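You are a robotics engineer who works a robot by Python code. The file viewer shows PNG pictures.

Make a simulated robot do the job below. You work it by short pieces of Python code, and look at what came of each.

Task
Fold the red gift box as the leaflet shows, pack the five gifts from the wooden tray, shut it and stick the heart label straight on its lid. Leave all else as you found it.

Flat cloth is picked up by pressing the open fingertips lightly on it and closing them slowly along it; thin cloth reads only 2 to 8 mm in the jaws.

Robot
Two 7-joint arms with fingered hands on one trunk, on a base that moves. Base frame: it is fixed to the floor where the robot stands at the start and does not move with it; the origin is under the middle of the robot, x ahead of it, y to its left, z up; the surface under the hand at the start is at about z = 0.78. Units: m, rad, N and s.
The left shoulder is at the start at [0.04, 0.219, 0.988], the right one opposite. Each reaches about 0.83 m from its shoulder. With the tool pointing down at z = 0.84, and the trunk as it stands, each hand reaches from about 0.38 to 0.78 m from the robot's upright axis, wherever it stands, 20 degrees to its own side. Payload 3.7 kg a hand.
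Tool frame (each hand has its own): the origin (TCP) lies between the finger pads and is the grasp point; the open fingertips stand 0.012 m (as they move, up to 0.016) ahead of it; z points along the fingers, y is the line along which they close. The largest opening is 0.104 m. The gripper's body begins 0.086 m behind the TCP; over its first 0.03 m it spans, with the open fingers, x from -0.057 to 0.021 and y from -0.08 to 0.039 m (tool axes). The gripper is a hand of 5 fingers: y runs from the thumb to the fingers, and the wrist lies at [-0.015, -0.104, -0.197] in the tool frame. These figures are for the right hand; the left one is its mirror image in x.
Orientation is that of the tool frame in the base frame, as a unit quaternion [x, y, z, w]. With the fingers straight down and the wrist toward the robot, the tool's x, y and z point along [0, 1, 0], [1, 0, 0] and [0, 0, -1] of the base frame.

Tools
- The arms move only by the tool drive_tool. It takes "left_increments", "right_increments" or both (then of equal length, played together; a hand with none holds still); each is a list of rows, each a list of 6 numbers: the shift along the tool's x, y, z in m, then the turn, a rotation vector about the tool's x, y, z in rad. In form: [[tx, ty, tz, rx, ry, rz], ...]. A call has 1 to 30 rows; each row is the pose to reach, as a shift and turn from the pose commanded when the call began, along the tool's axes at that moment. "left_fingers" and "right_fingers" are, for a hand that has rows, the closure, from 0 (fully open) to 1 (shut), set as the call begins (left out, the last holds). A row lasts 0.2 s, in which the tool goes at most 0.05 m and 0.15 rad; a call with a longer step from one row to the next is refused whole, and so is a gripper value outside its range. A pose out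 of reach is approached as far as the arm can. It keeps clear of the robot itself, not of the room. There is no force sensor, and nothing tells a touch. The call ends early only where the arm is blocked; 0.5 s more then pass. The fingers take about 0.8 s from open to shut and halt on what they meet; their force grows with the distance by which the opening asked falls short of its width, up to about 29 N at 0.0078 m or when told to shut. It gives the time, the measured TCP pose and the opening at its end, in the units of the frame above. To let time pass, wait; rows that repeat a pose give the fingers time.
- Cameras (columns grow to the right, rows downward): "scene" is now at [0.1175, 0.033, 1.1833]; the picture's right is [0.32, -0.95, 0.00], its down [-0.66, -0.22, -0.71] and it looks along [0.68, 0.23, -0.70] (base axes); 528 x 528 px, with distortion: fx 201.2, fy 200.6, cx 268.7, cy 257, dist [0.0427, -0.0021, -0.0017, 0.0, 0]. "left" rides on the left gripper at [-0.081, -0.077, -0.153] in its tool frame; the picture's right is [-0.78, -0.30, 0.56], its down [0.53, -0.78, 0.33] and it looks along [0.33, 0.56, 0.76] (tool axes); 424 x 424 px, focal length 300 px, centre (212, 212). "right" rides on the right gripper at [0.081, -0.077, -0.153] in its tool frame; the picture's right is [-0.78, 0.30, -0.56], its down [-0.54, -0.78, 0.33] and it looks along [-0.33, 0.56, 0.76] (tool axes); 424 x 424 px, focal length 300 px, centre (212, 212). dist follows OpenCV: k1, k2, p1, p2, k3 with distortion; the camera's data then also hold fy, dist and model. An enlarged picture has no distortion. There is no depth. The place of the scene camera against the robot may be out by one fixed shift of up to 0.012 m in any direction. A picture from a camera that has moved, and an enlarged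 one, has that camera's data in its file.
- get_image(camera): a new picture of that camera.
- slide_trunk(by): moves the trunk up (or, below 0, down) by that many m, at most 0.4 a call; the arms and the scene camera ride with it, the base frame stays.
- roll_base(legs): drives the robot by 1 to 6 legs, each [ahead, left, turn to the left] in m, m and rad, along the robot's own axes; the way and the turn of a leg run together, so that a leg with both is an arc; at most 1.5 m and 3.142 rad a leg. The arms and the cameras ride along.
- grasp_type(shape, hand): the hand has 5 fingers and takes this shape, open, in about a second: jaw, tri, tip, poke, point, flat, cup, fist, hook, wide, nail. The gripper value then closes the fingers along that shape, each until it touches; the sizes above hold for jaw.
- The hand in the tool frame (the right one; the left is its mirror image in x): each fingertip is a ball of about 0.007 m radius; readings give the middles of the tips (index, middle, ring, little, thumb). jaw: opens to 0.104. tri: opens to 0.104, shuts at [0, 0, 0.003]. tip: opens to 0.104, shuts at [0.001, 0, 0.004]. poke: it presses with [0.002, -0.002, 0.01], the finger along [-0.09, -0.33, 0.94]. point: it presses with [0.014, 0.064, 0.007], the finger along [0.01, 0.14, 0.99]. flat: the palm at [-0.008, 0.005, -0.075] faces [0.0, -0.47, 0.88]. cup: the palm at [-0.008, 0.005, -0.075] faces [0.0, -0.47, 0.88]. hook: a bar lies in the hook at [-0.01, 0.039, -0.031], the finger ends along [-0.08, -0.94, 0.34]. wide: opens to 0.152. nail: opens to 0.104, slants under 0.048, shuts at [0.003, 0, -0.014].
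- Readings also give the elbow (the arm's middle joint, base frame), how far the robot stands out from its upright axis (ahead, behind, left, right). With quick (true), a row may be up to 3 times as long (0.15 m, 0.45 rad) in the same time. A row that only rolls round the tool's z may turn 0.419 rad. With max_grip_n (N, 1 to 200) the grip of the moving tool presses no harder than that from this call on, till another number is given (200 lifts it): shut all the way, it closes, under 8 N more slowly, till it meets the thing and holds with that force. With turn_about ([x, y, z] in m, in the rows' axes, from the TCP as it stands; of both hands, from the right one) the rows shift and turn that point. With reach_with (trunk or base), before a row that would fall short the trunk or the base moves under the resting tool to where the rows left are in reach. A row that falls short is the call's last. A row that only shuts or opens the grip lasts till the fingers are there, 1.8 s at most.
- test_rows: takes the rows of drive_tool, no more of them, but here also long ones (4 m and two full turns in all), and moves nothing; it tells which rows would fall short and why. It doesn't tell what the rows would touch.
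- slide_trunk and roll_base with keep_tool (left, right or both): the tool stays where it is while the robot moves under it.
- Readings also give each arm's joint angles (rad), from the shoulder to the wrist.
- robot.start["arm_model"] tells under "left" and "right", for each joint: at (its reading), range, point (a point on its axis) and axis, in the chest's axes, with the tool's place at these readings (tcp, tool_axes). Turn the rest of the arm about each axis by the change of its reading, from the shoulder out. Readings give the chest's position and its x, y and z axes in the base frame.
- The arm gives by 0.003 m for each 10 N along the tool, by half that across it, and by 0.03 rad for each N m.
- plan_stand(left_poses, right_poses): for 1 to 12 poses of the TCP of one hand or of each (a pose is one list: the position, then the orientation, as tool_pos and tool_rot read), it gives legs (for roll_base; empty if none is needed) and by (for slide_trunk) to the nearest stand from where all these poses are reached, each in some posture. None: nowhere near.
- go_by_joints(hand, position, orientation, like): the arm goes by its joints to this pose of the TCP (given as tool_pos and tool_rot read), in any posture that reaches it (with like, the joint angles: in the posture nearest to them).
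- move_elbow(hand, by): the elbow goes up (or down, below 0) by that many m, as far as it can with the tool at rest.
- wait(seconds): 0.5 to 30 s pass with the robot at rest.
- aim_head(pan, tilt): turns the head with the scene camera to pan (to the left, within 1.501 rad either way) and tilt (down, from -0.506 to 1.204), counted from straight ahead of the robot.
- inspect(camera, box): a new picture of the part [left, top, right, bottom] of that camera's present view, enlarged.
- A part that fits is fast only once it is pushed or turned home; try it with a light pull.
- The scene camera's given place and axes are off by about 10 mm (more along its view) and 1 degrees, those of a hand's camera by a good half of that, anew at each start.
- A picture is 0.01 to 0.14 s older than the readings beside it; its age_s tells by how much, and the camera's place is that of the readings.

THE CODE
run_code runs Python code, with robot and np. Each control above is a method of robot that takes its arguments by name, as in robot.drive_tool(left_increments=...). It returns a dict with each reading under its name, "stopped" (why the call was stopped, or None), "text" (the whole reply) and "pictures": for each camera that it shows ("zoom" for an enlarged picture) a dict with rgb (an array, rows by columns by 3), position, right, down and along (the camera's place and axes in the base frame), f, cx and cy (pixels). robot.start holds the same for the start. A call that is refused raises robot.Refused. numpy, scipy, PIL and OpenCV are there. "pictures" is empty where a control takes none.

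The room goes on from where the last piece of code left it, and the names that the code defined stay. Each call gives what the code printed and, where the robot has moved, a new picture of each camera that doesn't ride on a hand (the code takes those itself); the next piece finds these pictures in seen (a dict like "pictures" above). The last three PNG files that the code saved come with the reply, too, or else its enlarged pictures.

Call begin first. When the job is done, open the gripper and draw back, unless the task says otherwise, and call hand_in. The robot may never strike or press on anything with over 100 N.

Request:
begin()

```text
The code runs in /workdir/runs/start0.
t: 0.0
left_tool_pos: [0.404, 0.2551, 0.9355]
left_tool_rot: [0.707, 0.707, -0.002, -0.001]
left_grip_width: 0.1037
left_shape: jaw
left_fingertips: [[-0.0063, 0.0576, 0.0029], [0.0112, 0.059, 0.0046], [0.0277, 0.0604, -0.0004], [0.0435, 0.057, -0.0185], [0.0002, -0.0597, 0.0023]]
left_joint angles: [1.255, 1.005, -0.574, 2.248, 1.269, -1.936, 0.942]
left_elbow: [0.214, 0.48, 0.9499]
right_tool_pos: [0.5242, -0.1266, 0.8984]
right_tool_rot: [0.707, 0.707, -0.001, -0.001]
right_grip_width: 0.1036
right_shape: jaw
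right_fingertips: [[0.0058, 0.0577, 0.0022], [-0.0111, 0.0592, 0.0041], [-0.0281, 0.0587, 0.0008], [-0.0434, 0.0567, -0.0195], [-0.0002, -0.0583, 0.002]]
right_joint angles: [1.459, 0.595, -1.056, 1.84, -2.155, 1.744, -2.114]
right_elbow: [0.3104, -0.3808, 0.967]
trunk travel left (down, up): [-0.225, 0.246]
robot x, y, heading: [-0.0014, -0.0003, -0.002]
stands out: [0.601, 0.428, 0.559, 0.456]
chest position: [0.0024, 0.0011, 0.9885]
chest axes: [[1.0, 0.0, -0.0014], [0.0, 1.0, -0.0007], [0.0014, 0.0007, 1.0]]
head pan, tilt: [0.325, 0.775]
at 0 s; pictures: scene
```

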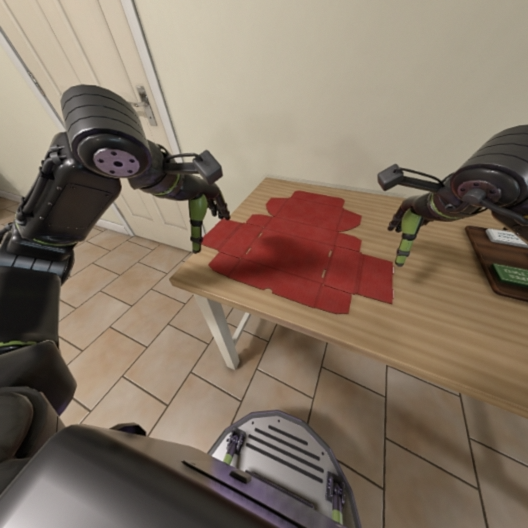

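```python
import numpy as np, cv2, time
from PIL import Image
print(robot.start.keys())
print(robot.start['arm_model'])
def save(p,name):
    Image.fromarray(p['rgb'].astype(np.uint8)).save(name)
r=robot.inspect(camera='scene',box=[190,150,410,370]); print(r['text']); save(r['pictures']['zoom'],'a.png')
print({k:v for k,v in r['pictures']['zoom'].items() if k!='rgb'}, r['pictures']['zoom']['rgb'].shape)
r=robot.get_image(camera='left'); save(r['pictures']['left'],'b.png')
r=robot.get_image(camera='right'); save(r['pictures']['right'],'c.png')
print(r['text'])
```

```text
dict_keys(['stopped', 'text', 't', 'left_tool_pos', 'left_tool_rot', 'left_grip_width', 'left_shape', 'left_fingertips', 'left_joint angles', 'left_elbow', 'right_tool_pos', 'right_tool_rot', 'right_grip_width', 'right_shape', 'right_fingertips', 'right_joint angles', 'right_elbow', 'trunk travel left (down, up)', 'robot x, y, heading', 'stands out', 'chest position', 'chest axes', 'head pan, tilt', 'pictures', 'arm_model'])
{'left': {'at': [1.25489, 1.00548, -0.57369, 2.24833, 1.26973, -1.93557, 0.94265], 'range': [[-1.15192, 2.96706], [-0.40143, 2.56563], [-2.56563, 2.56563], [0.03491, 2.51327], [-2.86234, 2.86234], [-2.00713, 2.00713], [-3.00197, 3.00197]], 'point': [[0.0386, 0.15, 0.0007], [0.0386, 0.2185, 0.0008], [0.0871, 0.2988, -0.0149], [0.2141, 0.4805, -0.0385], [0.2517, 0.4192, 0.0248], [0.296, 0.2686, 0.1473], [0.3292, 0.2686, 0.1034]], 'axis': [[0.0, -1.0, -0.0007], [0.3094, -0.0006, 0.9509], [-0.5094, -0.8445, 0.1652], [0.5065, -0.4495, -0.7358], [-0.2227, 0.7563, -0.6152], [-0.6453, -0.5874, -0.4884], [-0.6032, -0.0005, 0.7976]], 'slides': [False, False, False, False, False, False, False], 'tcp': [0.4008, 0.2537, -0.0498], 'tool_axes': [[0.0, 1.0, 0.0006], [1.0, 0.0, 0.0018], [0.0018, 0.0006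, -1.0]]}, 'right': {'at': [1.45822, 0.59586, -1.0554, 1.84045, -2.15461, 1.74446, -2.11307], 'range': [[-1.15192, 2.96706], [-0.40143, 2.56563], [-2.56563, 2.56563], [0.03491, 2.51327], [-2.86234, 2.86234], [-2.00713, 2.00713], [-3.00197, 3.00197]], 'point': [[0.0386, -0.1513, 0.0005], [0.0386, -0.2198, 0.0005], [0.1169, -0.2732, -0.0083], [0.3104, -0.3834, -0.02], [0.3573, -0.3113, 0.0222], [0.4173, -0.1434, 0.1108], [0.4505, -0.1434, 0.0669]], 'axis': [[0.0, -1.0, -0.0007], [-0.1109, 0.0007, -0.9938], [0.8226, -0.5611, -0.0922], [-0.1784, -0.4085, 0.8951], [0.3013, 0.8434, 0.445], [-0.6832, 0.5165, -0.5163], [0.6032, 0.0005, -0.7976]], 'slides': [False, False, False, False, False, False, False], 'tcp': [0.5221, -0.1283, -0.0862], 'tool_axes': [[0.0, 1.0, 0.0007], [1.0, 0.0, 0.0017], [0.0017, 0.0007, -1.0]]}}
2.43 times; it has an f, cx and cy of its own
{'position': array([0.1175, 0.033 , 1.1833]), 'right': array([ 3.189e-01, -9.478e-01,  2.000e-04]), 'down': array([-0.6643, -0.2236, -0.7132]), 'along': array([ 0.676 ,  0.2273, -0.7009]), 'f': 488.0, 'cx': 190.8, 'cy': 256.2, 'age_s': 0.028} (528, 528, 3)
taken
at 0 s; pictures: a.png, b.png, c.png
```

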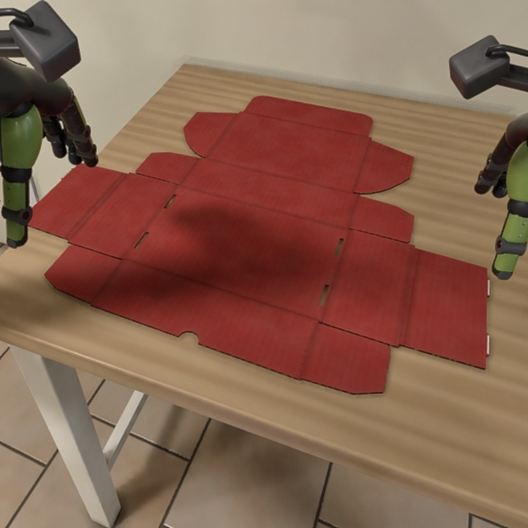

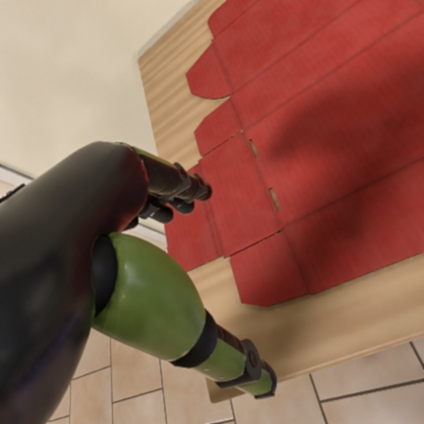

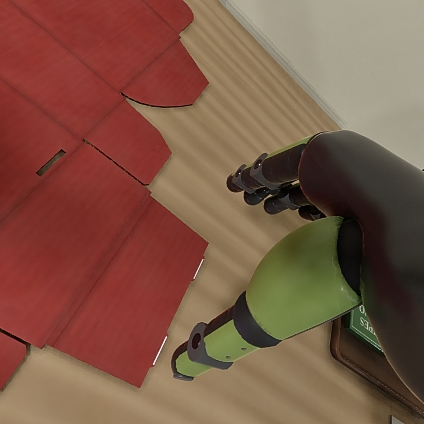

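```python
r=robot.aim_head(pan=-0.6,tilt=0.7); print(r['text'])
r=robot.get_image(camera='scene'); save(r['pictures']['scene'],'a.png')
```

```text
t: 1.6
left_tool_pos: [0.404, 0.2554, 0.9353]
left_tool_rot: [0.707, 0.707, -0.002, -0.001]
left_grip_width: 0.1037
left_shape: jaw
left_fingertips: [[-0.0063, 0.0576, 0.0029], [0.0112, 0.059, 0.0046], [0.0277, 0.0604, -0.0004], [0.0435, 0.057, -0.0185], [0.0002, -0.0597, 0.0023]]
left_joint angles: [1.253, 1.007, -0.572, 2.248, 1.271, -1.934, 0.941]
left_elbow: [0.214, 0.48, 0.9499]
right_tool_pos: [0.5241, -0.1263, 0.8984]
right_tool_rot: [0.707, 0.707, -0.001, 0.0]
right_grip_width: 0.1036
right_shape: jaw
right_fingertips: [[0.0058, 0.0577, 0.0022], [-0.0111, 0.0592, 0.0041], [-0.0281, 0.0587, 0.0008], [-0.0434, 0.0567, -0.0195], [-0.0002, -0.0583, 0.002]]
right_joint angles: [1.459, 0.595, -1.056, 1.84, -2.154, 1.745, -2.114]
right_elbow: [0.3127, -0.3817, 0.967]
trunk travel left (down, up): [-0.225, 0.246]
robot x, y, heading: [-0.0014, -0.0003, -0.002]
stands out: [0.601, 0.428, 0.56, 0.456]
chest position: [0.0024, 0.001, 0.9885]
chest axes: [[1.0, 0.0, -0.0014], [0.0, 1.0, -0.0006], [0.0014, 0.0006, 1.0]]
head pan, tilt: [-0.602, 0.702]
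at 2 s; pictures: scene, a.png
```

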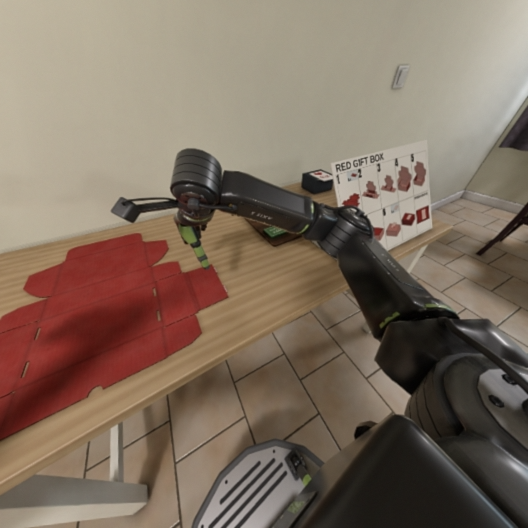

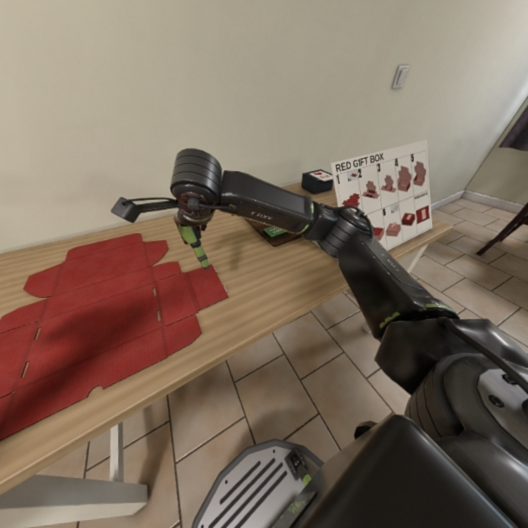

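```python
from scipy.spatial.transform import Rotation as Rot, Slerp
np.set_printoptions(precision=4,suppress=True,linewidth=160)
S={}
def upd(r):
    for k,v in r.items():
        if k not in('pictures','text'): S[k]=v
    return r
r=upd(robot.wait(seconds=0.5))
def pose(h): return np.array(S[h+'_tool_pos'],float), Rot.from_quat(S[h+'_tool_rot'])
print(S)
r=robot.inspect(camera='scene',box=[325,135,445,255]); save(r['pictures']['zoom'],'a.png')
```

```text
{'stopped': None, 't': 2.1, 'left_tool_pos': [0.404, 0.2553, 0.9353], 'left_tool_rot': [0.707, 0.707, -0.002, -0.001], 'left_grip_width': 0.1037, 'left_shape': 'jaw', 'left_fingertips': [[-0.0063, 0.0576, 0.0029], [0.0112, 0.059, 0.0046], [0.0277, 0.0604, -0.0004], [0.0435, 0.057, -0.0185], [0.0002, -0.0597, 0.0023]], 'left_joint angles': [1.253, 1.007, -0.572, 2.248, 1.271, -1.934, 0.941], 'left_elbow': [0.214, 0.48, 0.9499], 'right_tool_pos': [0.5241, -0.1263, 0.8984], 'right_tool_rot': [0.707, 0.707, -0.001, 0.0], 'right_grip_width': 0.1036, 'right_shape': 'jaw', 'right_fingertips': [[0.0058, 0.0577, 0.0022], [-0.0111, 0.0592, 0.0041], [-0.0281, 0.0587, 0.0008], [-0.0434, 0.0567, -0.0195], [-0.0002, -0.0583, 0.002]], 'right_joint angles': [1.459, 0.595, -1.056, 1.84, -2.154, 1.745, -2.114], 'right_elbow': [0.3127, -0.3817, 0.967], 'trunk travel left (down, up)': [-0.225, 0.246], 'robot x, y, heading': [-0.0014, -0.0003, -0.002], 'stands out': [0.601, 0.428, 0.56, 0.456], 'chest position': [0.0024, 0.001, 0.9885], 'chest axes': [[1.0, 0.0, -0.0014], [0.0, 1.0, -0.0006], [0.0014, 0.0006, 1.0]], 'head pan, tilt': [-0.602, 0.702]}
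at 2 s; pictures: scene, a.png
```

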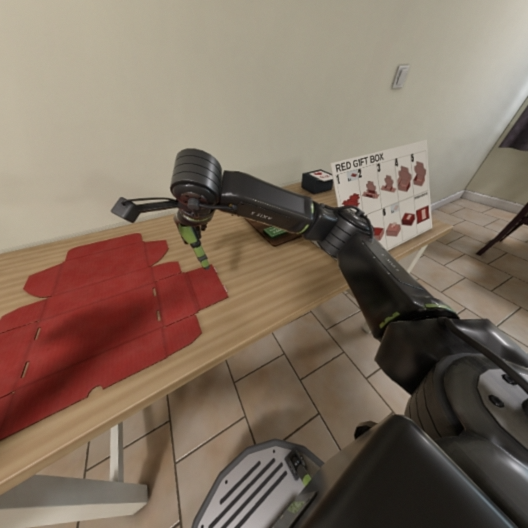

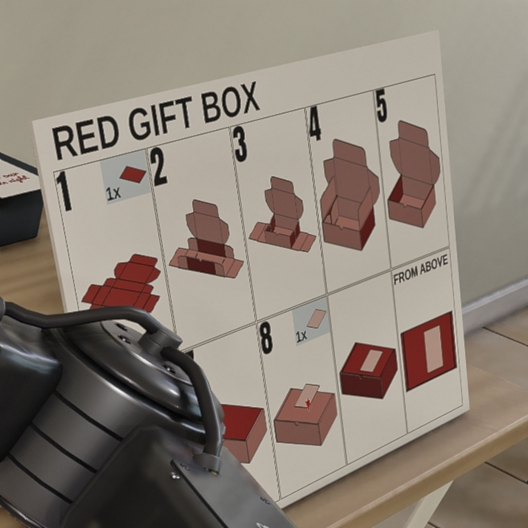

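```python
CMD={}
def sync(h=None):
    for k in ([h] if h else ['left','right']): CMD[k]=pose(k)
sync()
def brief():
    o=f"t={S['t']} "
    for h in('left','right'):
        p,R=pose(h); c=CMD[h]
        o+=f"\n {h}: p={p} z={R.as_matrix()[:,2].round(2)} y={R.as_matrix()[:,1].round(2)} err={((p-c[0])*1000).round(1)}mm {np.degrees((c[1].inv()*R).magnitude()):.1f}deg w={S[h+'_grip_width']} el={S[h+'_elbow']}"
    print(o)
def interp(p0,R0,wps,step,rstep):
    out=[]
    for p1,R1 in wps:
        p1=np.array(p1,float); 
        if R1 is None: R1=R0
        rv=(R0.inv()*R1).as_rotvec()
        n=max(1,int(np.ceil(max(np.linalg.norm(p1-p0)/step,np.linalg.norm(rv)/rstep)-1e-9)))
        for i in range(1,n+1):
            out.append((p0+(p1-p0)*i/n,R0*Rot.from_rotvec(rv*i/n)))
        p0,R0=p1,R1
    return out
def torows(c,ps):
    return [list(map(float,np.r_[c[1].inv().apply(p-c[0]),(c[1].inv()*R).as_rotvec()])) for p,R in ps]
def play(L=None,Rr=None,lf=None,rf=None,**kw):
    seq={'left':L,'right':Rr}; seq={k:list(v) for k,v in seq.items() if v}
    n=max(len(v) for v in seq.values())
    for k in seq: seq[k]+= [seq[k][-1]]*(n-len(seq[k]))
    i=0
    while i<n:
        j=min(n,i+30)
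        # keep rotvec small
        while j>i+1 and any(max((CMD[k][1].inv()*R).magnitude() for p,R in seq[k][i:j])>2.6 for k in seq): j-=1
        a=dict(kw)
        for k in seq: a[k+'_increments']=torows(CMD[k],seq[k][i:j])
        if lf is not None and 'left' in seq: a['left_fingers']=float(lf)
        if rf is not None and 'right' in seq: a['right_fingers']=float(rf)
        r=upd(robot.drive_tool(**a))
        if r['stopped']:
            print('STOPPED:',r['stopped']); 
            for k in seq: sync(k)
            return False
        for k in seq: CMD[k]=seq[k][j-1]
        i=j
    return True
def path(h,wps,step=0.03,rstep=0.12): return interp(*CMD[h],wps,step,rstep)
def mv(h,p=None,R=None,f=None,step=0.03,rstep=0.12,d=None,**kw):
    if p is None: p=CMD[h][0]+(np.array(d) if d is not None else 0)
    ps=path(h,[(p,R)],step,rstep)
    return play(L=ps,lf=f,**kw) if h=='left' else play(Rr=ps,rf=f,**kw)
def mvs(h,wps,f=None,step=0.03,rstep=0.12,**kw):
    ps=path(h,wps,step,rstep)
    return play(L=ps,lf=f,**kw) if h=='left' else play(Rr=ps,rf=f,**kw)
def test(h,wps):
    r=robot.test_rows(**{h+'_increments':torows(CMD[h],[(np.array(p,float),R) for p,R in wps])}); return r['text']
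DOWN=Rot.from_matrix(np.array([[0,1,0],[1,0,0],[0,0,-1]]).T)
def Rz(d): return Rot.from_euler('z',d,degrees=True)
def Ry(d): return Rot.from_euler('y',d,degrees=True)
def Rx(d): return Rot.from_euler('x',d,degrees=True)
def shot(cam,name=None,box=None):
    if box is None: p=robot.get_image(camera=cam)['pictures'][cam]
    else: p=robot.inspect(camera=cam,box=[int(b) for b in box])['pictures']['zoom']
    if name: save(p,name)
    return p
r=upd(robot.slide_trunk(by=0.15)); sync(); brief()
p=shot('scene'); print({k:v for k,v in p.items() if k!='rgb'})
```

```text
t=4.7 
 left: p=[0.404  0.2554 1.0841] z=[-0. -0. -1.] y=[ 1. -0. -0.] err=[0. 0. 0.]mm 0.0deg w=0.1037 el=[0.2149, 0.4826, 1.0986]
 right: p=[ 0.524  -0.1279  1.0481] z=[-0. -0. -1.] y=[ 1. -0. -0.] err=[0. 0. 0.]mm 0.0deg w=0.1036 el=[0.3119, -0.3821, 1.1148]
{'position': array([ 0.1097, -0.0589,  1.3387]), 'right': array([-0.566 , -0.8244,  0.0017]), 'down': array([-0.5331,  0.3645, -0.7635]), 'along': array([ 0.6288, -0.4331, -0.6458]), 'f': 201.2, 'cx': 268.7, 'cy': 257.0, 'fy': 200.6, 'dist': array([ 0.0427, -0.0021, -0.0017,  0.    ,  0.    ]), 'model': 'radial', 'age_s': 0.036}
at 5 s; pictures: scene
```

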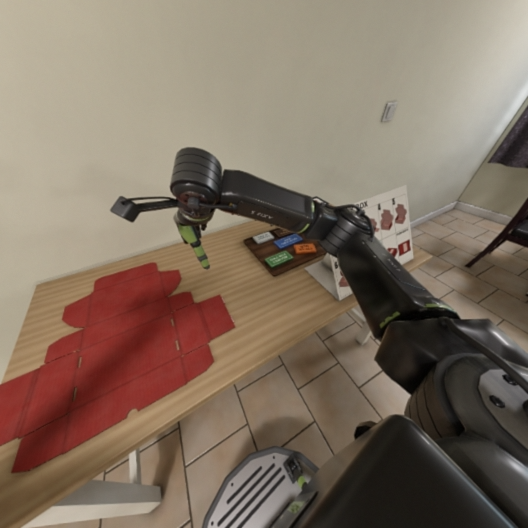

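```python
def ray(p,u,v):
    K=np.array([[p['f'],0,p['cx']],[0,p.get('fy',p['f']),p['cy']],[0,0,1.]])
    if 'dist' in p and p['dist'] is not None:
        x,y=cv2.undistortPoints(np.array([[[u,v]]],float),K,np.array(p['dist'],float))[0,0]
    else: x,y=(u-p['cx'])/K[0,0],(v-p['cy'])/K[1,1]
    d=x*np.array(p['right'])+y*np.array(p['down'])+np.array(p['along'])
    return np.array(p['position'],float),d/np.linalg.norm(d)
def onz(p,u,v,z):
    o,d=ray(p,u,v); return o+d*(z-o[2])/d[2]
def proj(p,X):
    X=np.atleast_2d(np.array(X,float))-np.array(p['position'])
    x=X@np.array(p['right']);y=X@np.array(p['down']);z=X@np.array(p['along'])
    x=x/z;y=y/z
    if 'dist' in p and p['dist'] is not None:
        k1,k2,p1,p2,k3=p['dist']; r2=x*x+y*y; f=1+k1*r2+k2*r2**2+k3*r2**3
        x,y=x*f+2*p1*x*y+p2*(r2+2*x*x),y*f+p1*(r2+2*y*y)+2*p2*x*y
    return np.c_[p['cx']+p['f']*x,p['cy']+p.get('fy',p['f'])*y]
def tri(obs):
    A=np.zeros((3,3));b=np.zeros(3);rs=[]
    for p,u,v in obs:
        o,d=ray(p,u,v);M=np.eye(3)-np.outer(d,d);A+=M;b+=M@o;rs.append((o,M))
    X=np.linalg.solve(A,b); return X,[round(float(np.linalg.norm(M@(X-o)))*1000,1) for o,M in rs]
print(onz(p,340,299,0.78),onz(p,414,259,0.78),onz(p,280,250,0.79))
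r=upd(robot.move_elbow(hand='right',by=-0.25)); sync(); brief()
```

```text
[ 0.3309 -0.5087  0.78  ] [ 0.3004 -0.9256  0.78  ] [ 0.6553 -0.4951  0.79  ]
t=5.8 
 left: p=[0.4041 0.2557 1.0843] z=[-0. -0. -1.] y=[ 1. -0. -0.] err=[0. 0. 0.]mm 0.0deg w=0.1037 el=[0.2147, 0.4809, 1.0996]
 right: p=[ 0.524  -0.1274  1.0484] z=[-0.  0. -1.] y=[ 1.  0. -0.] err=[0. 0. 0.]mm 0.0deg w=0.1036 el=[0.3216, -0.3261, 1.0456]
at 6 s; pictures: scene
```

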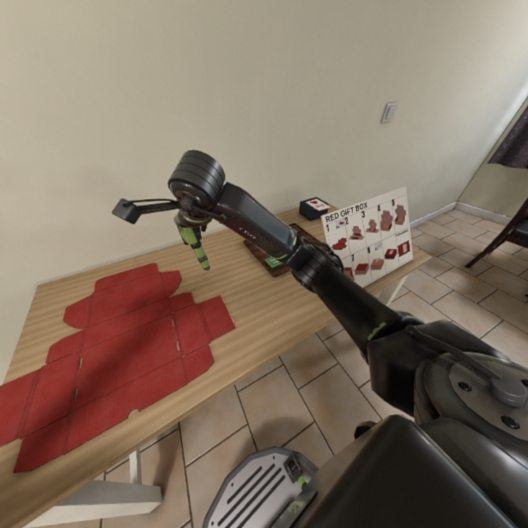

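```python
shot('scene','a.png',[318,185,418,285])
shot('scene','b.png',[322,205,372,255])
shot('scene','c.png',[362,195,412,245])
```

```text
at 6 s; pictures: a.png, b.png, c.png
```

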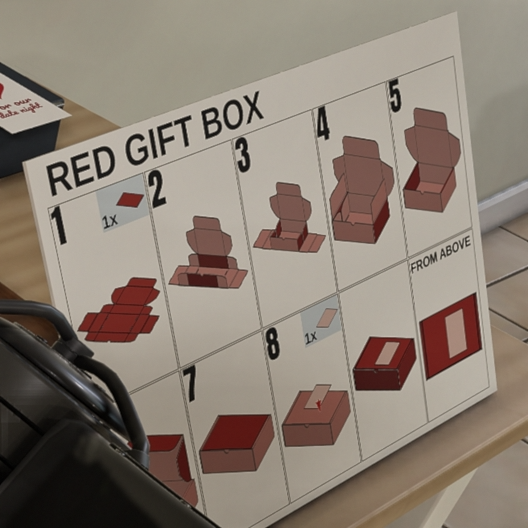

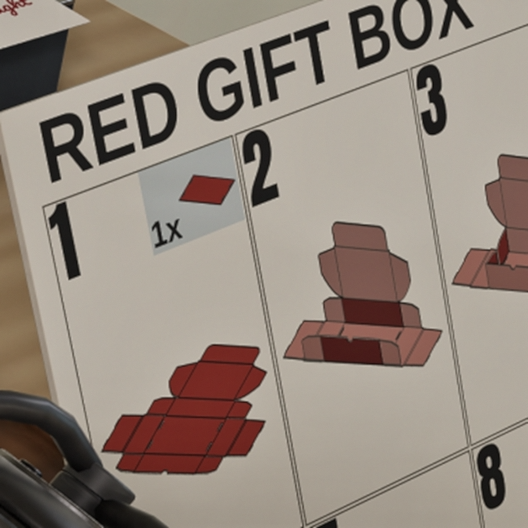

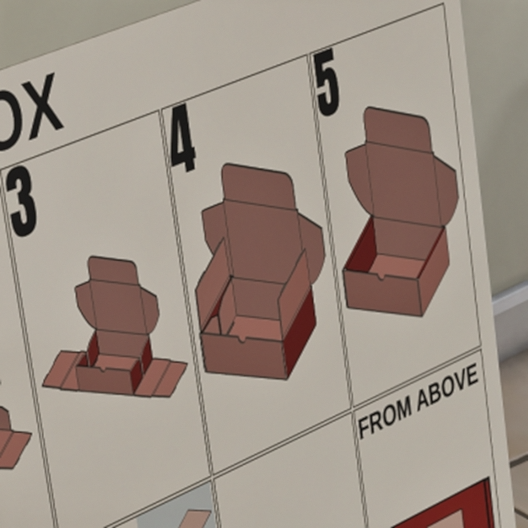

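```python
mv('right',[0.56,0.02,1.12]); brief()
shot('scene','a.png',[330,240,385,295])
shot('scene','b.png',[365,225,420,280])
shot('scene','c.png',[235,185,345,295])
```

```text
t=8.2 
 left: p=[0.404  0.256  1.0851] z=[-0. -0. -1.] y=[ 1. -0. -0.] err=[-0.1  0.3  0.8]mm 0.0deg w=0.1037 el=[0.2137, 0.4844, 1.1007]
 right: p=[0.5595 0.0189 1.1229] z=[-0. -0. -1.] y=[ 1. -0. -0.] err=[-0.5 -1.1  2.9]mm 0.1deg w=0.1039 el=[0.3502, -0.2442, 1.2051]
at 8 s; pictures: scene, a.png, b.png, c.png
```

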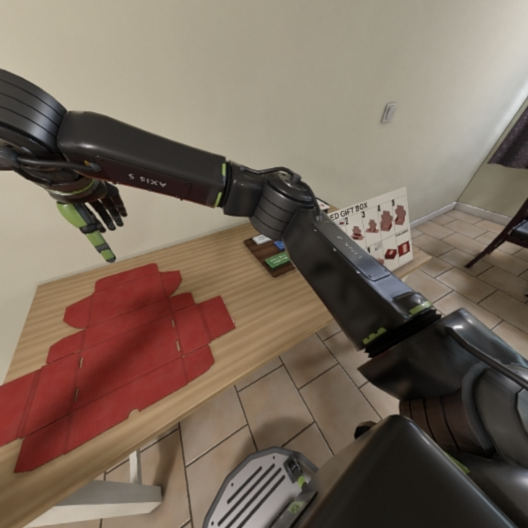

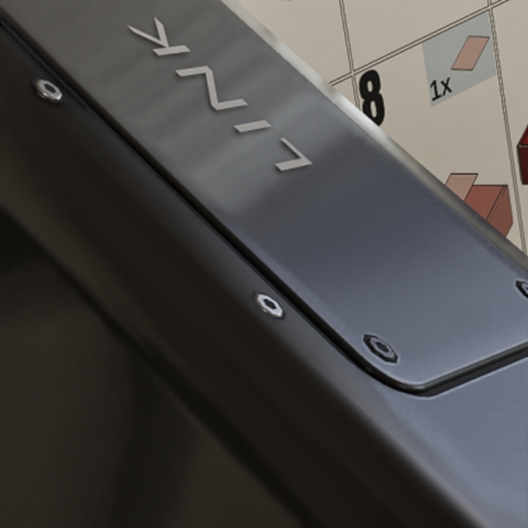

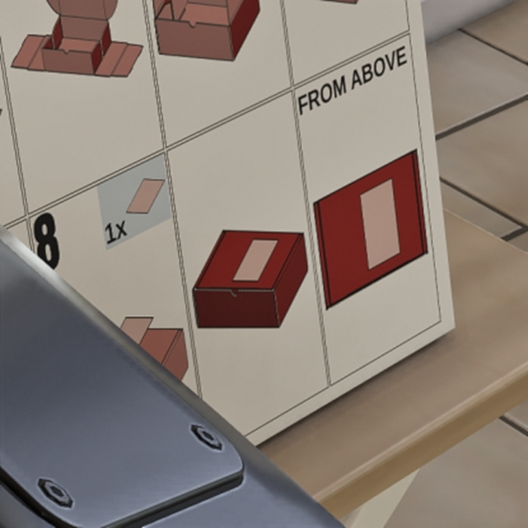

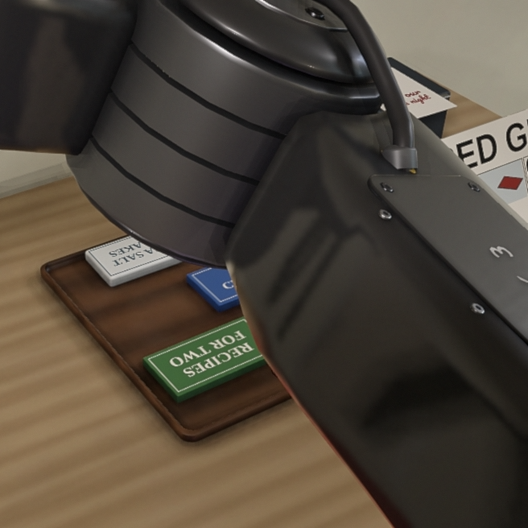

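```python
mv('right',[0.50,-0.30,1.20]); 
mv('left',[0.45,0.30,1.20]); brief()
upd(robot.aim_head(pan=-1.2,tilt=0.8))
p=shot('scene')
```

```text
t=13.5 
 left: p=[0.447  0.2993 1.2027] z=[-0. -0. -1.] y=[ 1. -0. -0.] err=[-3.  -0.7  2.7]mm 0.0deg w=0.1037 el=[0.2072, 0.4833, 1.1969]
 right: p=[ 0.4983 -0.2998  1.2024] z=[-0.  0. -1.] y=[ 1.  0. -0.] err=[-1.7  0.2  2.4]mm 0.0deg w=0.1039 el=[0.2296, -0.4625, 1.2047]
at 15 s; pictures: scene
```

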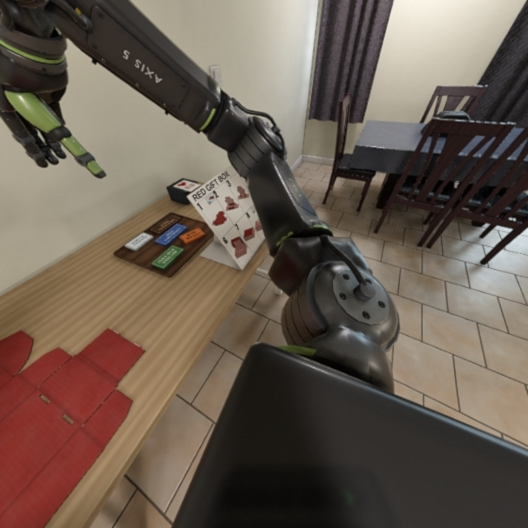

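```python
r=upd(robot.roll_base(legs=[[-0.03,-0.6,0]])); sync(); print(r['stopped'],S['robot x, y, heading']); 
upd(robot.aim_head(pan=-0.1,tilt=0.85)); brief()
P1=shot('scene')
```

```text
None [-0.0306, -0.588, -0.006]
t=20.6 
 left: p=[ 0.4188 -0.292   1.2029] z=[-0.  0. -1.] y=[ 1.   -0.01 -0.  ] err=[ 1.2  1.5 -0.5]mm 0.1deg w=0.1037 el=[0.1801, -0.1126, 1.2007]
 right: p=[ 0.4662 -0.8925  1.2022] z=[-0.  0. -1.] y=[ 1.   -0.01 -0.  ] err=[0.4 1.5 0.2]mm 0.3deg w=0.1039 el=[0.1962, -1.053, 1.2026]
at 21 s; pictures: scene
```

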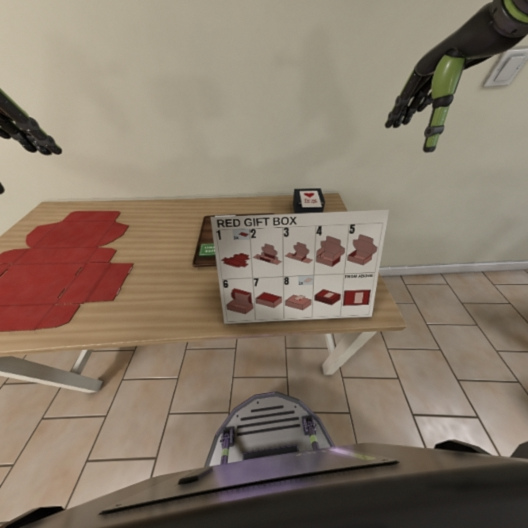

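```python
shot('scene','a.png',[215,258,290,333])
shot('scene','b.png',[280,245,380,345])
shot('scene','c.png',[285,178,335,228])
```

```text
at 21 s; pictures: a.png, b.png, c.png
```

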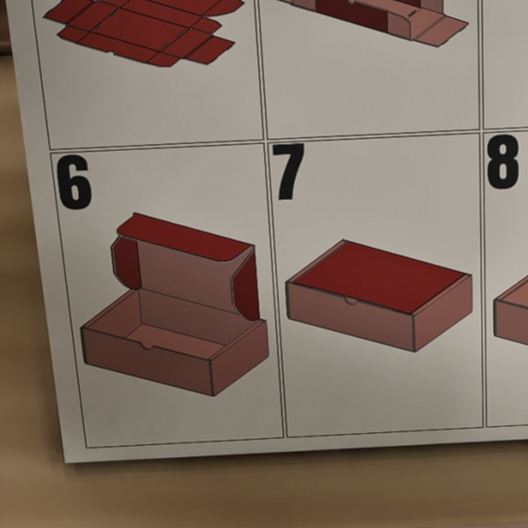

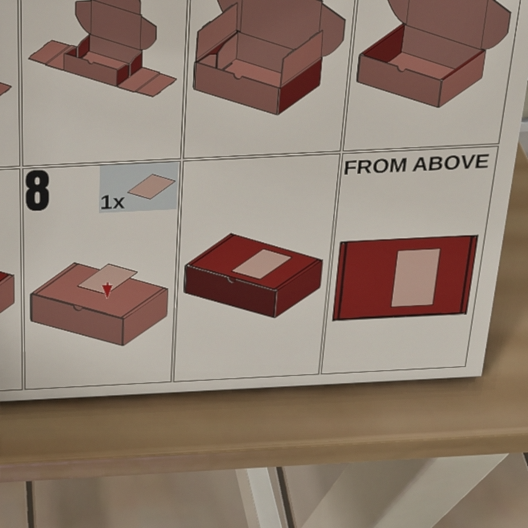

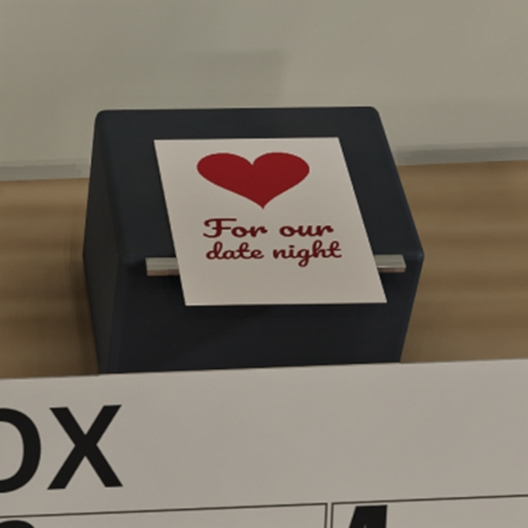

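```python
shot('scene','a.png',[215,215,285,285])
shot('scene','b.png',[275,215,345,285])
shot('scene','c.png',[315,210,390,285])
```

```text
at 21 s; pictures: a.png, b.png, c.png
```

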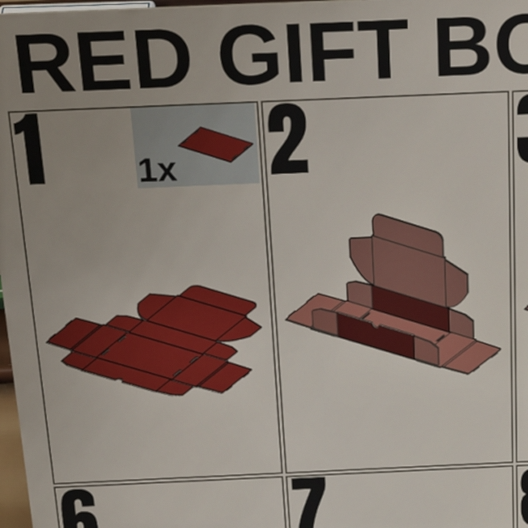

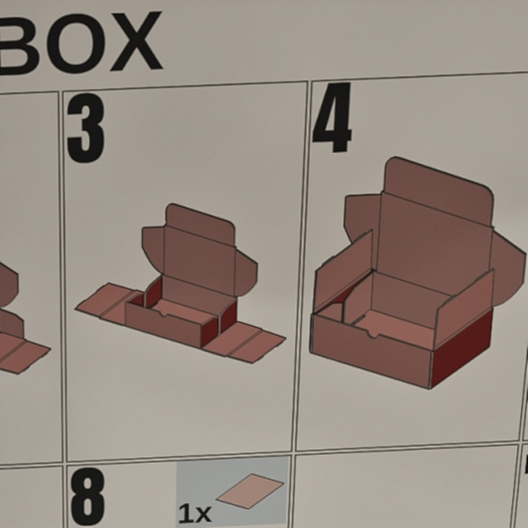

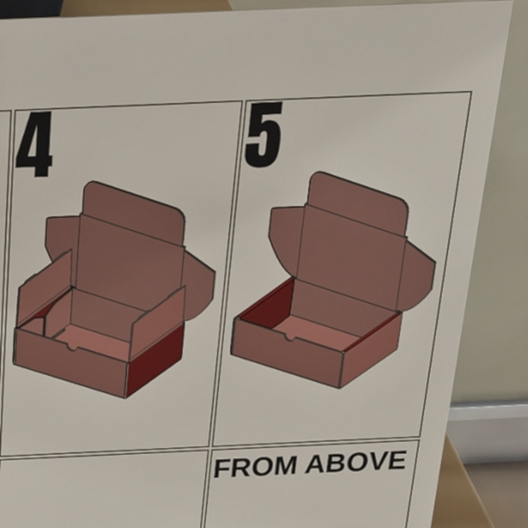

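```python
PA=shot('scene','a.png',[330,265,385,320])
PL1=shot('scene',None,[285,178,335,228])
PB1=shot('scene','b.png',[0,190,160,350])
PF1=shot('scene','c.png',[190,150,410,370])
```

```text
at 21 s; pictures: a.png, b.png, c.png
```

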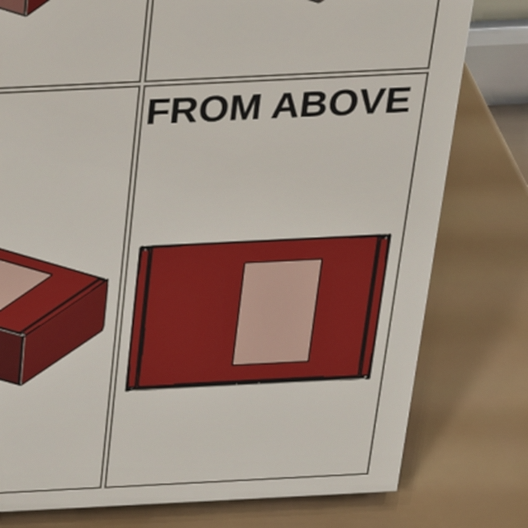

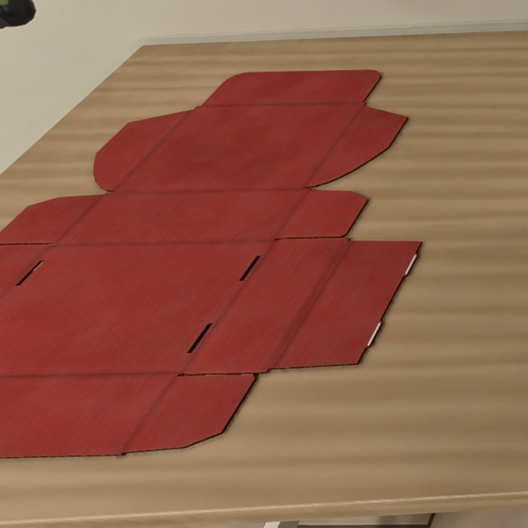

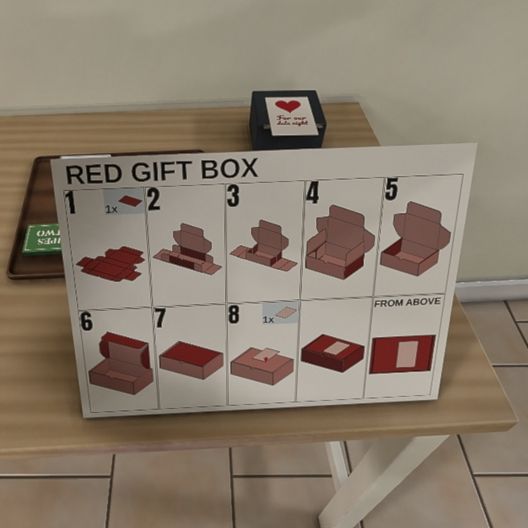

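```python
Hm=cv2.getPerspectiveTransform(np.float32([[140,246],[391,234],[370,379],[126,391]]),np.float32([[0,0],[1,0],[1,1],[0,1]]))
print(cv2.perspectiveTransform(np.float32([[[245,263],[322,259],[309,361],[233,365]]]),Hm))
r=upd(robot.roll_base(legs=[[0.0,0.35,0]])); sync(); print(r['stopped'],S['robot x, y, heading']); 
upd(robot.aim_head(pan=-0.3,tilt=0.85)); brief()
P2=shot('scene')
```

```text
[[[0.4281 0.1491]
  [0.7361 0.147 ]
  [0.7381 0.8506]
  [0.4279 0.8526]]]
None [-0.0272, -0.2328, -0.007]
t=24.7 
 left: p=[0.4203 0.0646 1.2021] z=[-0.  0. -1.] y=[ 1.   -0.01 -0.  ] err=[-0.5 -0.5 -0.7]mm 0.1deg w=0.1037 el=[0.1837, 0.2485, 1.2007]
 right: p=[ 0.4668 -0.5365  1.2013] z=[-0. -0. -1.] y=[ 1.   -0.01 -0.  ] err=[ 0.   1.  -0.3]mm 0.1deg w=0.1039 el=[0.1988, -0.7001, 1.205]
at 25 s; pictures: scene
```

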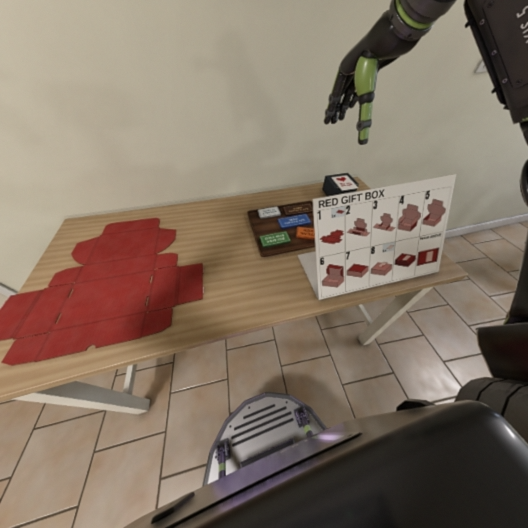

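```python
PT2=shot('scene','a.png',[243,185,333,275])
PL2=shot('scene','b.png',[315,160,365,210])
PB2=shot('scene',None,[0,190,220,410])
r=upd(robot.roll_base(legs=[[0.03,0.36,0.007]])); sync(); print(r['stopped'],S['robot x, y, heading']); 
upd(robot.aim_head(pan=0,tilt=0.95)); brief()
P3=shot('scene')
PB3=shot('scene','c.png',[130,130,400,400])
```

```text
None [0.0031, 0.1231, -0.005]
t=28.8 
 left: p=[0.4545 0.4126 1.2035] z=[-0.  0. -1.] y=[ 1.   -0.01 -0.  ] err=[ 0.6 -2.7  1.4]mm 0.2deg w=0.1037 el=[0.2143, 0.5987, 1.202]
 right: p=[ 0.5008 -0.1876  1.2015] z=[-0. -0. -1.] y=[ 1.   -0.01 -0.  ] err=[ 1.1 -1.5 -0.5]mm 0.2deg w=0.1039 el=[0.2327, -0.348, 1.206]
at 29 s; pictures: scene, a.png, b.png, c.png
```

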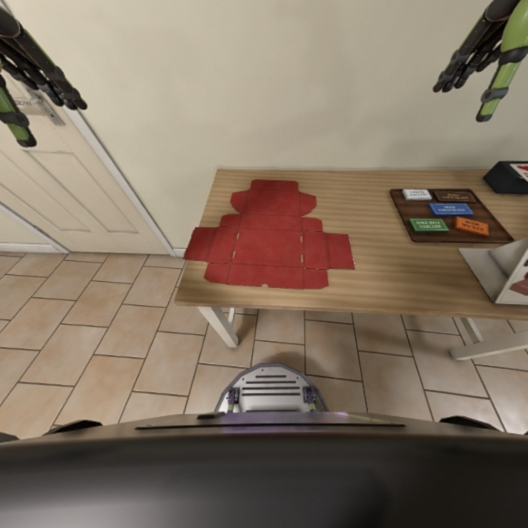

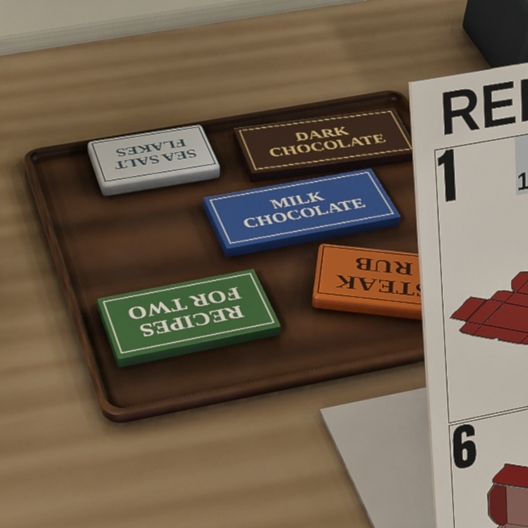

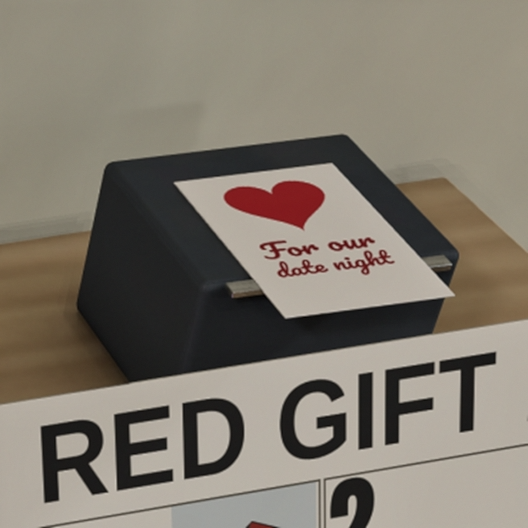

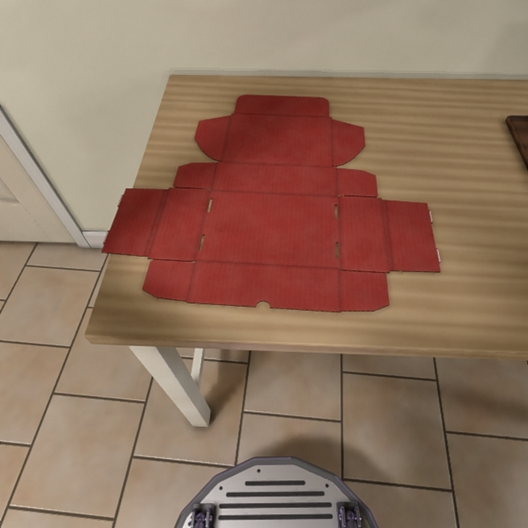

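```python
def ortho(p,z,xr,yr,res=0.001,grid=0.05,name=None):
    xs=np.arange(xr[1],xr[0],-res); ys=np.arange(yr[1],yr[0],-res)
    X,Y=np.meshgrid(xs,ys,indexing='ij')
    uv=proj(p,np.c_[X.ravel(),Y.ravel(),np.full(X.size,z)]).reshape(X.shape+(2,)).astype(np.float32)
    im=cv2.remap(np.ascontiguousarray(p['rgb']).astype(np.uint8),uv[...,0]-0.5,uv[...,1]-0.5,cv2.INTER_CUBIC)
    if grid:
        ov=im.copy()
        for x in np.arange(np.ceil(xr[0]/grid)*grid,xr[1],grid):
            i=int(round((xr[1]-x)/res)); cv2.line(ov,(0,i),(im.shape[1],i),(0,255,255),1)
        for y in np.arange(np.ceil(yr[0]/grid)*grid,yr[1],grid):
            j=int(round((yr[1]-y)/res)); cv2.line(ov,(j,0),(j,im.shape[0]),(0,255,255),1)
        im=cv2.addWeighted(ov,0.3,im,0.7,0)
        for x in np.arange(np.ceil(xr[0]/grid)*grid,xr[1],grid):
            i=int(round((xr[1]-x)/res)); cv2.putText(im,f'{x:.2f}',(2,i-2),0,0.4,(255,255,255),1)
        for y in np.arange(np.ceil(yr[0]/grid)*grid,yr[1],grid):
            j=int(round((yr[1]-y)/res)); cv2.putText(im,f'{y:.2f}',(j+2,12),0,0.4,(255,255,255),1)
    if name: Image.fromarray(im).save(name)
    return im
PB3=shot('scene',None,[175,150,365,340])
ortho(PB3,0.783,(0.28,0.92),(-0.18,0.46),res=0.00064,name='a.png');
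print({k:v for k,v in PB3.items() if k!='rgb'})
```

```text
{'position': array([0.1154, 0.1171, 1.3162]), 'right': array([-0.0114, -0.9999,  0.0001]), 'down': array([-0.8139,  0.0093, -0.581 ]), 'along': array([ 0.5809, -0.0067, -0.8139]), 'f': 563.3, 'cx': 260.4, 'cy': 296.1, 'age_s': 0.044}
at 29 s; pictures: a.png
```

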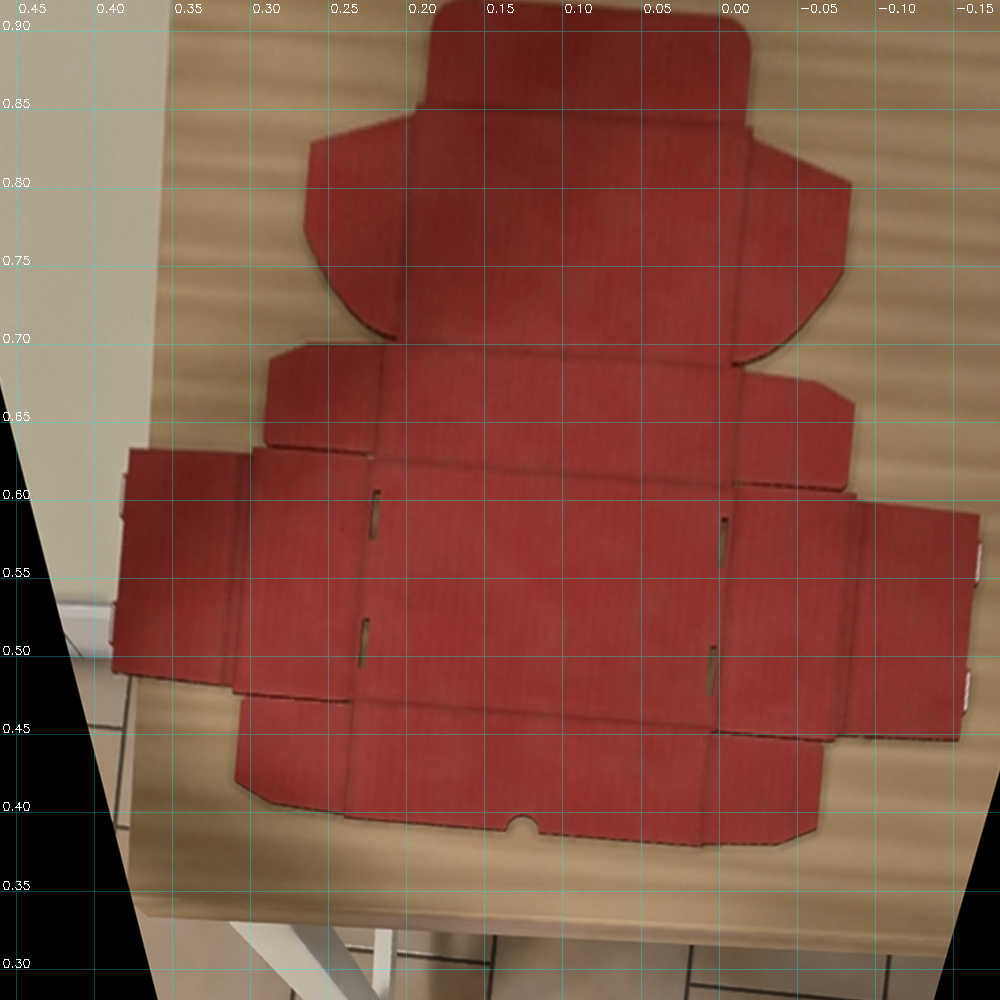

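```python
shot('scene','a.png',[280,220,365,305])
shot('scene','b.png',[180,215,265,300])
shot('scene','c.png',[260,170,340,250])
```

```text
at 29 s; pictures: a.png, b.png, c.png
```

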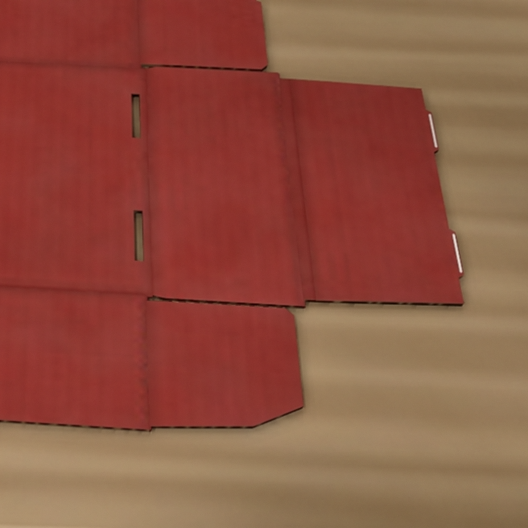

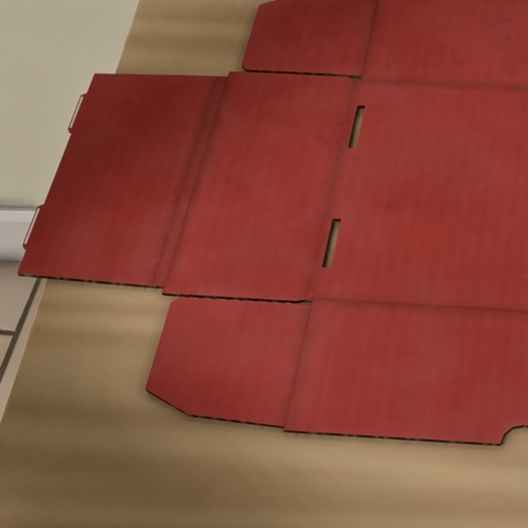

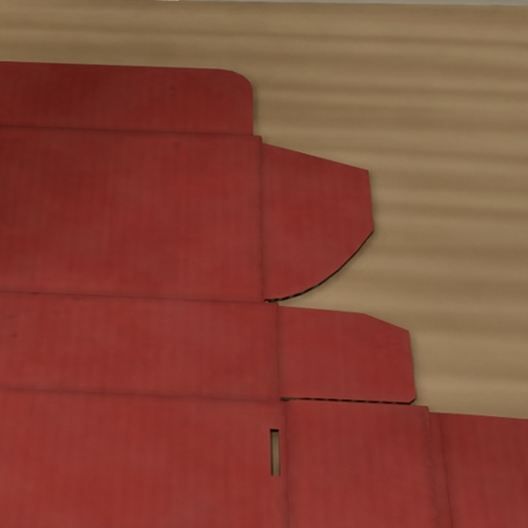

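```python
upd(robot.aim_head(pan=0,tilt=0.8))
print(test('right',[([0.50,-0.05,0.98],Rz(70)*DOWN)]))
mv('right',[0.50,-0.05,0.98],Rz(70)*DOWN); brief()
ims=[]
def handbox(h,half=60):
    p=shot('scene'); c,R=pose(h); u,v=proj(p,c+R.apply([0,0,-0.06]))[0]
    return [u-half,v-half,u+half,v+half]
bx=handbox('right',65)
ims.append(shot('scene',None,bx)['rgb'])
for s in ['nail','point','poke','flat','hook']:
    upd(robot.grasp_type(shape=s,hand='right')); print(s,S['right_fingertips'],S['right_grip_width'])
    ims.append(shot('scene',None,bx)['rgb'])
Image.fromarray(np.vstack([np.hstack(ims[:3]),np.hstack(ims[3:])]).astype(np.uint8)).save('a.png')
```

```text
right hand would fall short: row 1 (row 1: joint 7 at its end (1 is at the shoulder); short by 0.122 m and 0.576 rad; another posture of the arm reaches the last pose; with reach_with the robot looks for a place from which the rows are in reach)
right fingertips at the last pose, as now bent (base frame): [[0.517, 0.006, 0.977], [0.533, 0.001, 0.976], [0.549, -0.005, 0.98], [0.562, -0.012, 0.999], [0.482, -0.106, 0.978]]
t=31.9 
 left: p=[0.4545 0.4127 1.2036] z=[-0.  0. -1.] y=[ 1.   -0.01 -0.  ] err=[ 0.6 -2.6  1.5]mm 0.2deg w=0.1037 el=[0.217, 0.5968, 1.1972]
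 right: p=[ 0.4996 -0.1117  1.0825] z=[-0.  0. -1.] y=[0.8 0.6 0. ] err=[ -0.4 -61.7 102.5]mm 33.1deg w=0.1039 el=[0.2289, -0.3581, 1.1407]
nail [[-0.0004, 0.0582, 0.0026], [-0.0096, -0.0028, -0.0463], [-0.0244, -0.0073, -0.0532], [-0.0366, -0.01, -0.0567], [-0.0002, -0.0583, 0.002]] 0.1034
point [[0.0143, 0.0629, 0.0014], [-0.0099, -0.0068, -0.0551], [-0.0249, -0.0108, -0.0574], [-0.0375, -0.011, -0.061], [0.018, 0.0335, -0.0272]] 0.0001
poke [[0.0024, 0.0045, 0.0044], [-0.009, -0.0043, -0.0446], [-0.025, -0.0072, -0.053], [-0.0378, -0.0091, -0.0561], [0.0096, -0.0003, -0.0381]] 0.0001
flat [[0.0109, 0.0954, -0.0229], [-0.0111, 0.1004, -0.0128], [-0.0323, 0.0894, -0.0164], [-0.0552, 0.0672, -0.0276], [0.0432, 0.0547, -0.0467]] 0.0001
hook [[0.0085, 0.0352, -0.0155], [-0.0111, 0.0405, -0.0078], [-0.0289, 0.0347, -0.0154], [-0.0476, 0.0241, -0.0286], [0.0501, 0.0485, -0.0422]] 0.0399
at 38 s; pictures: scene, a.png
```

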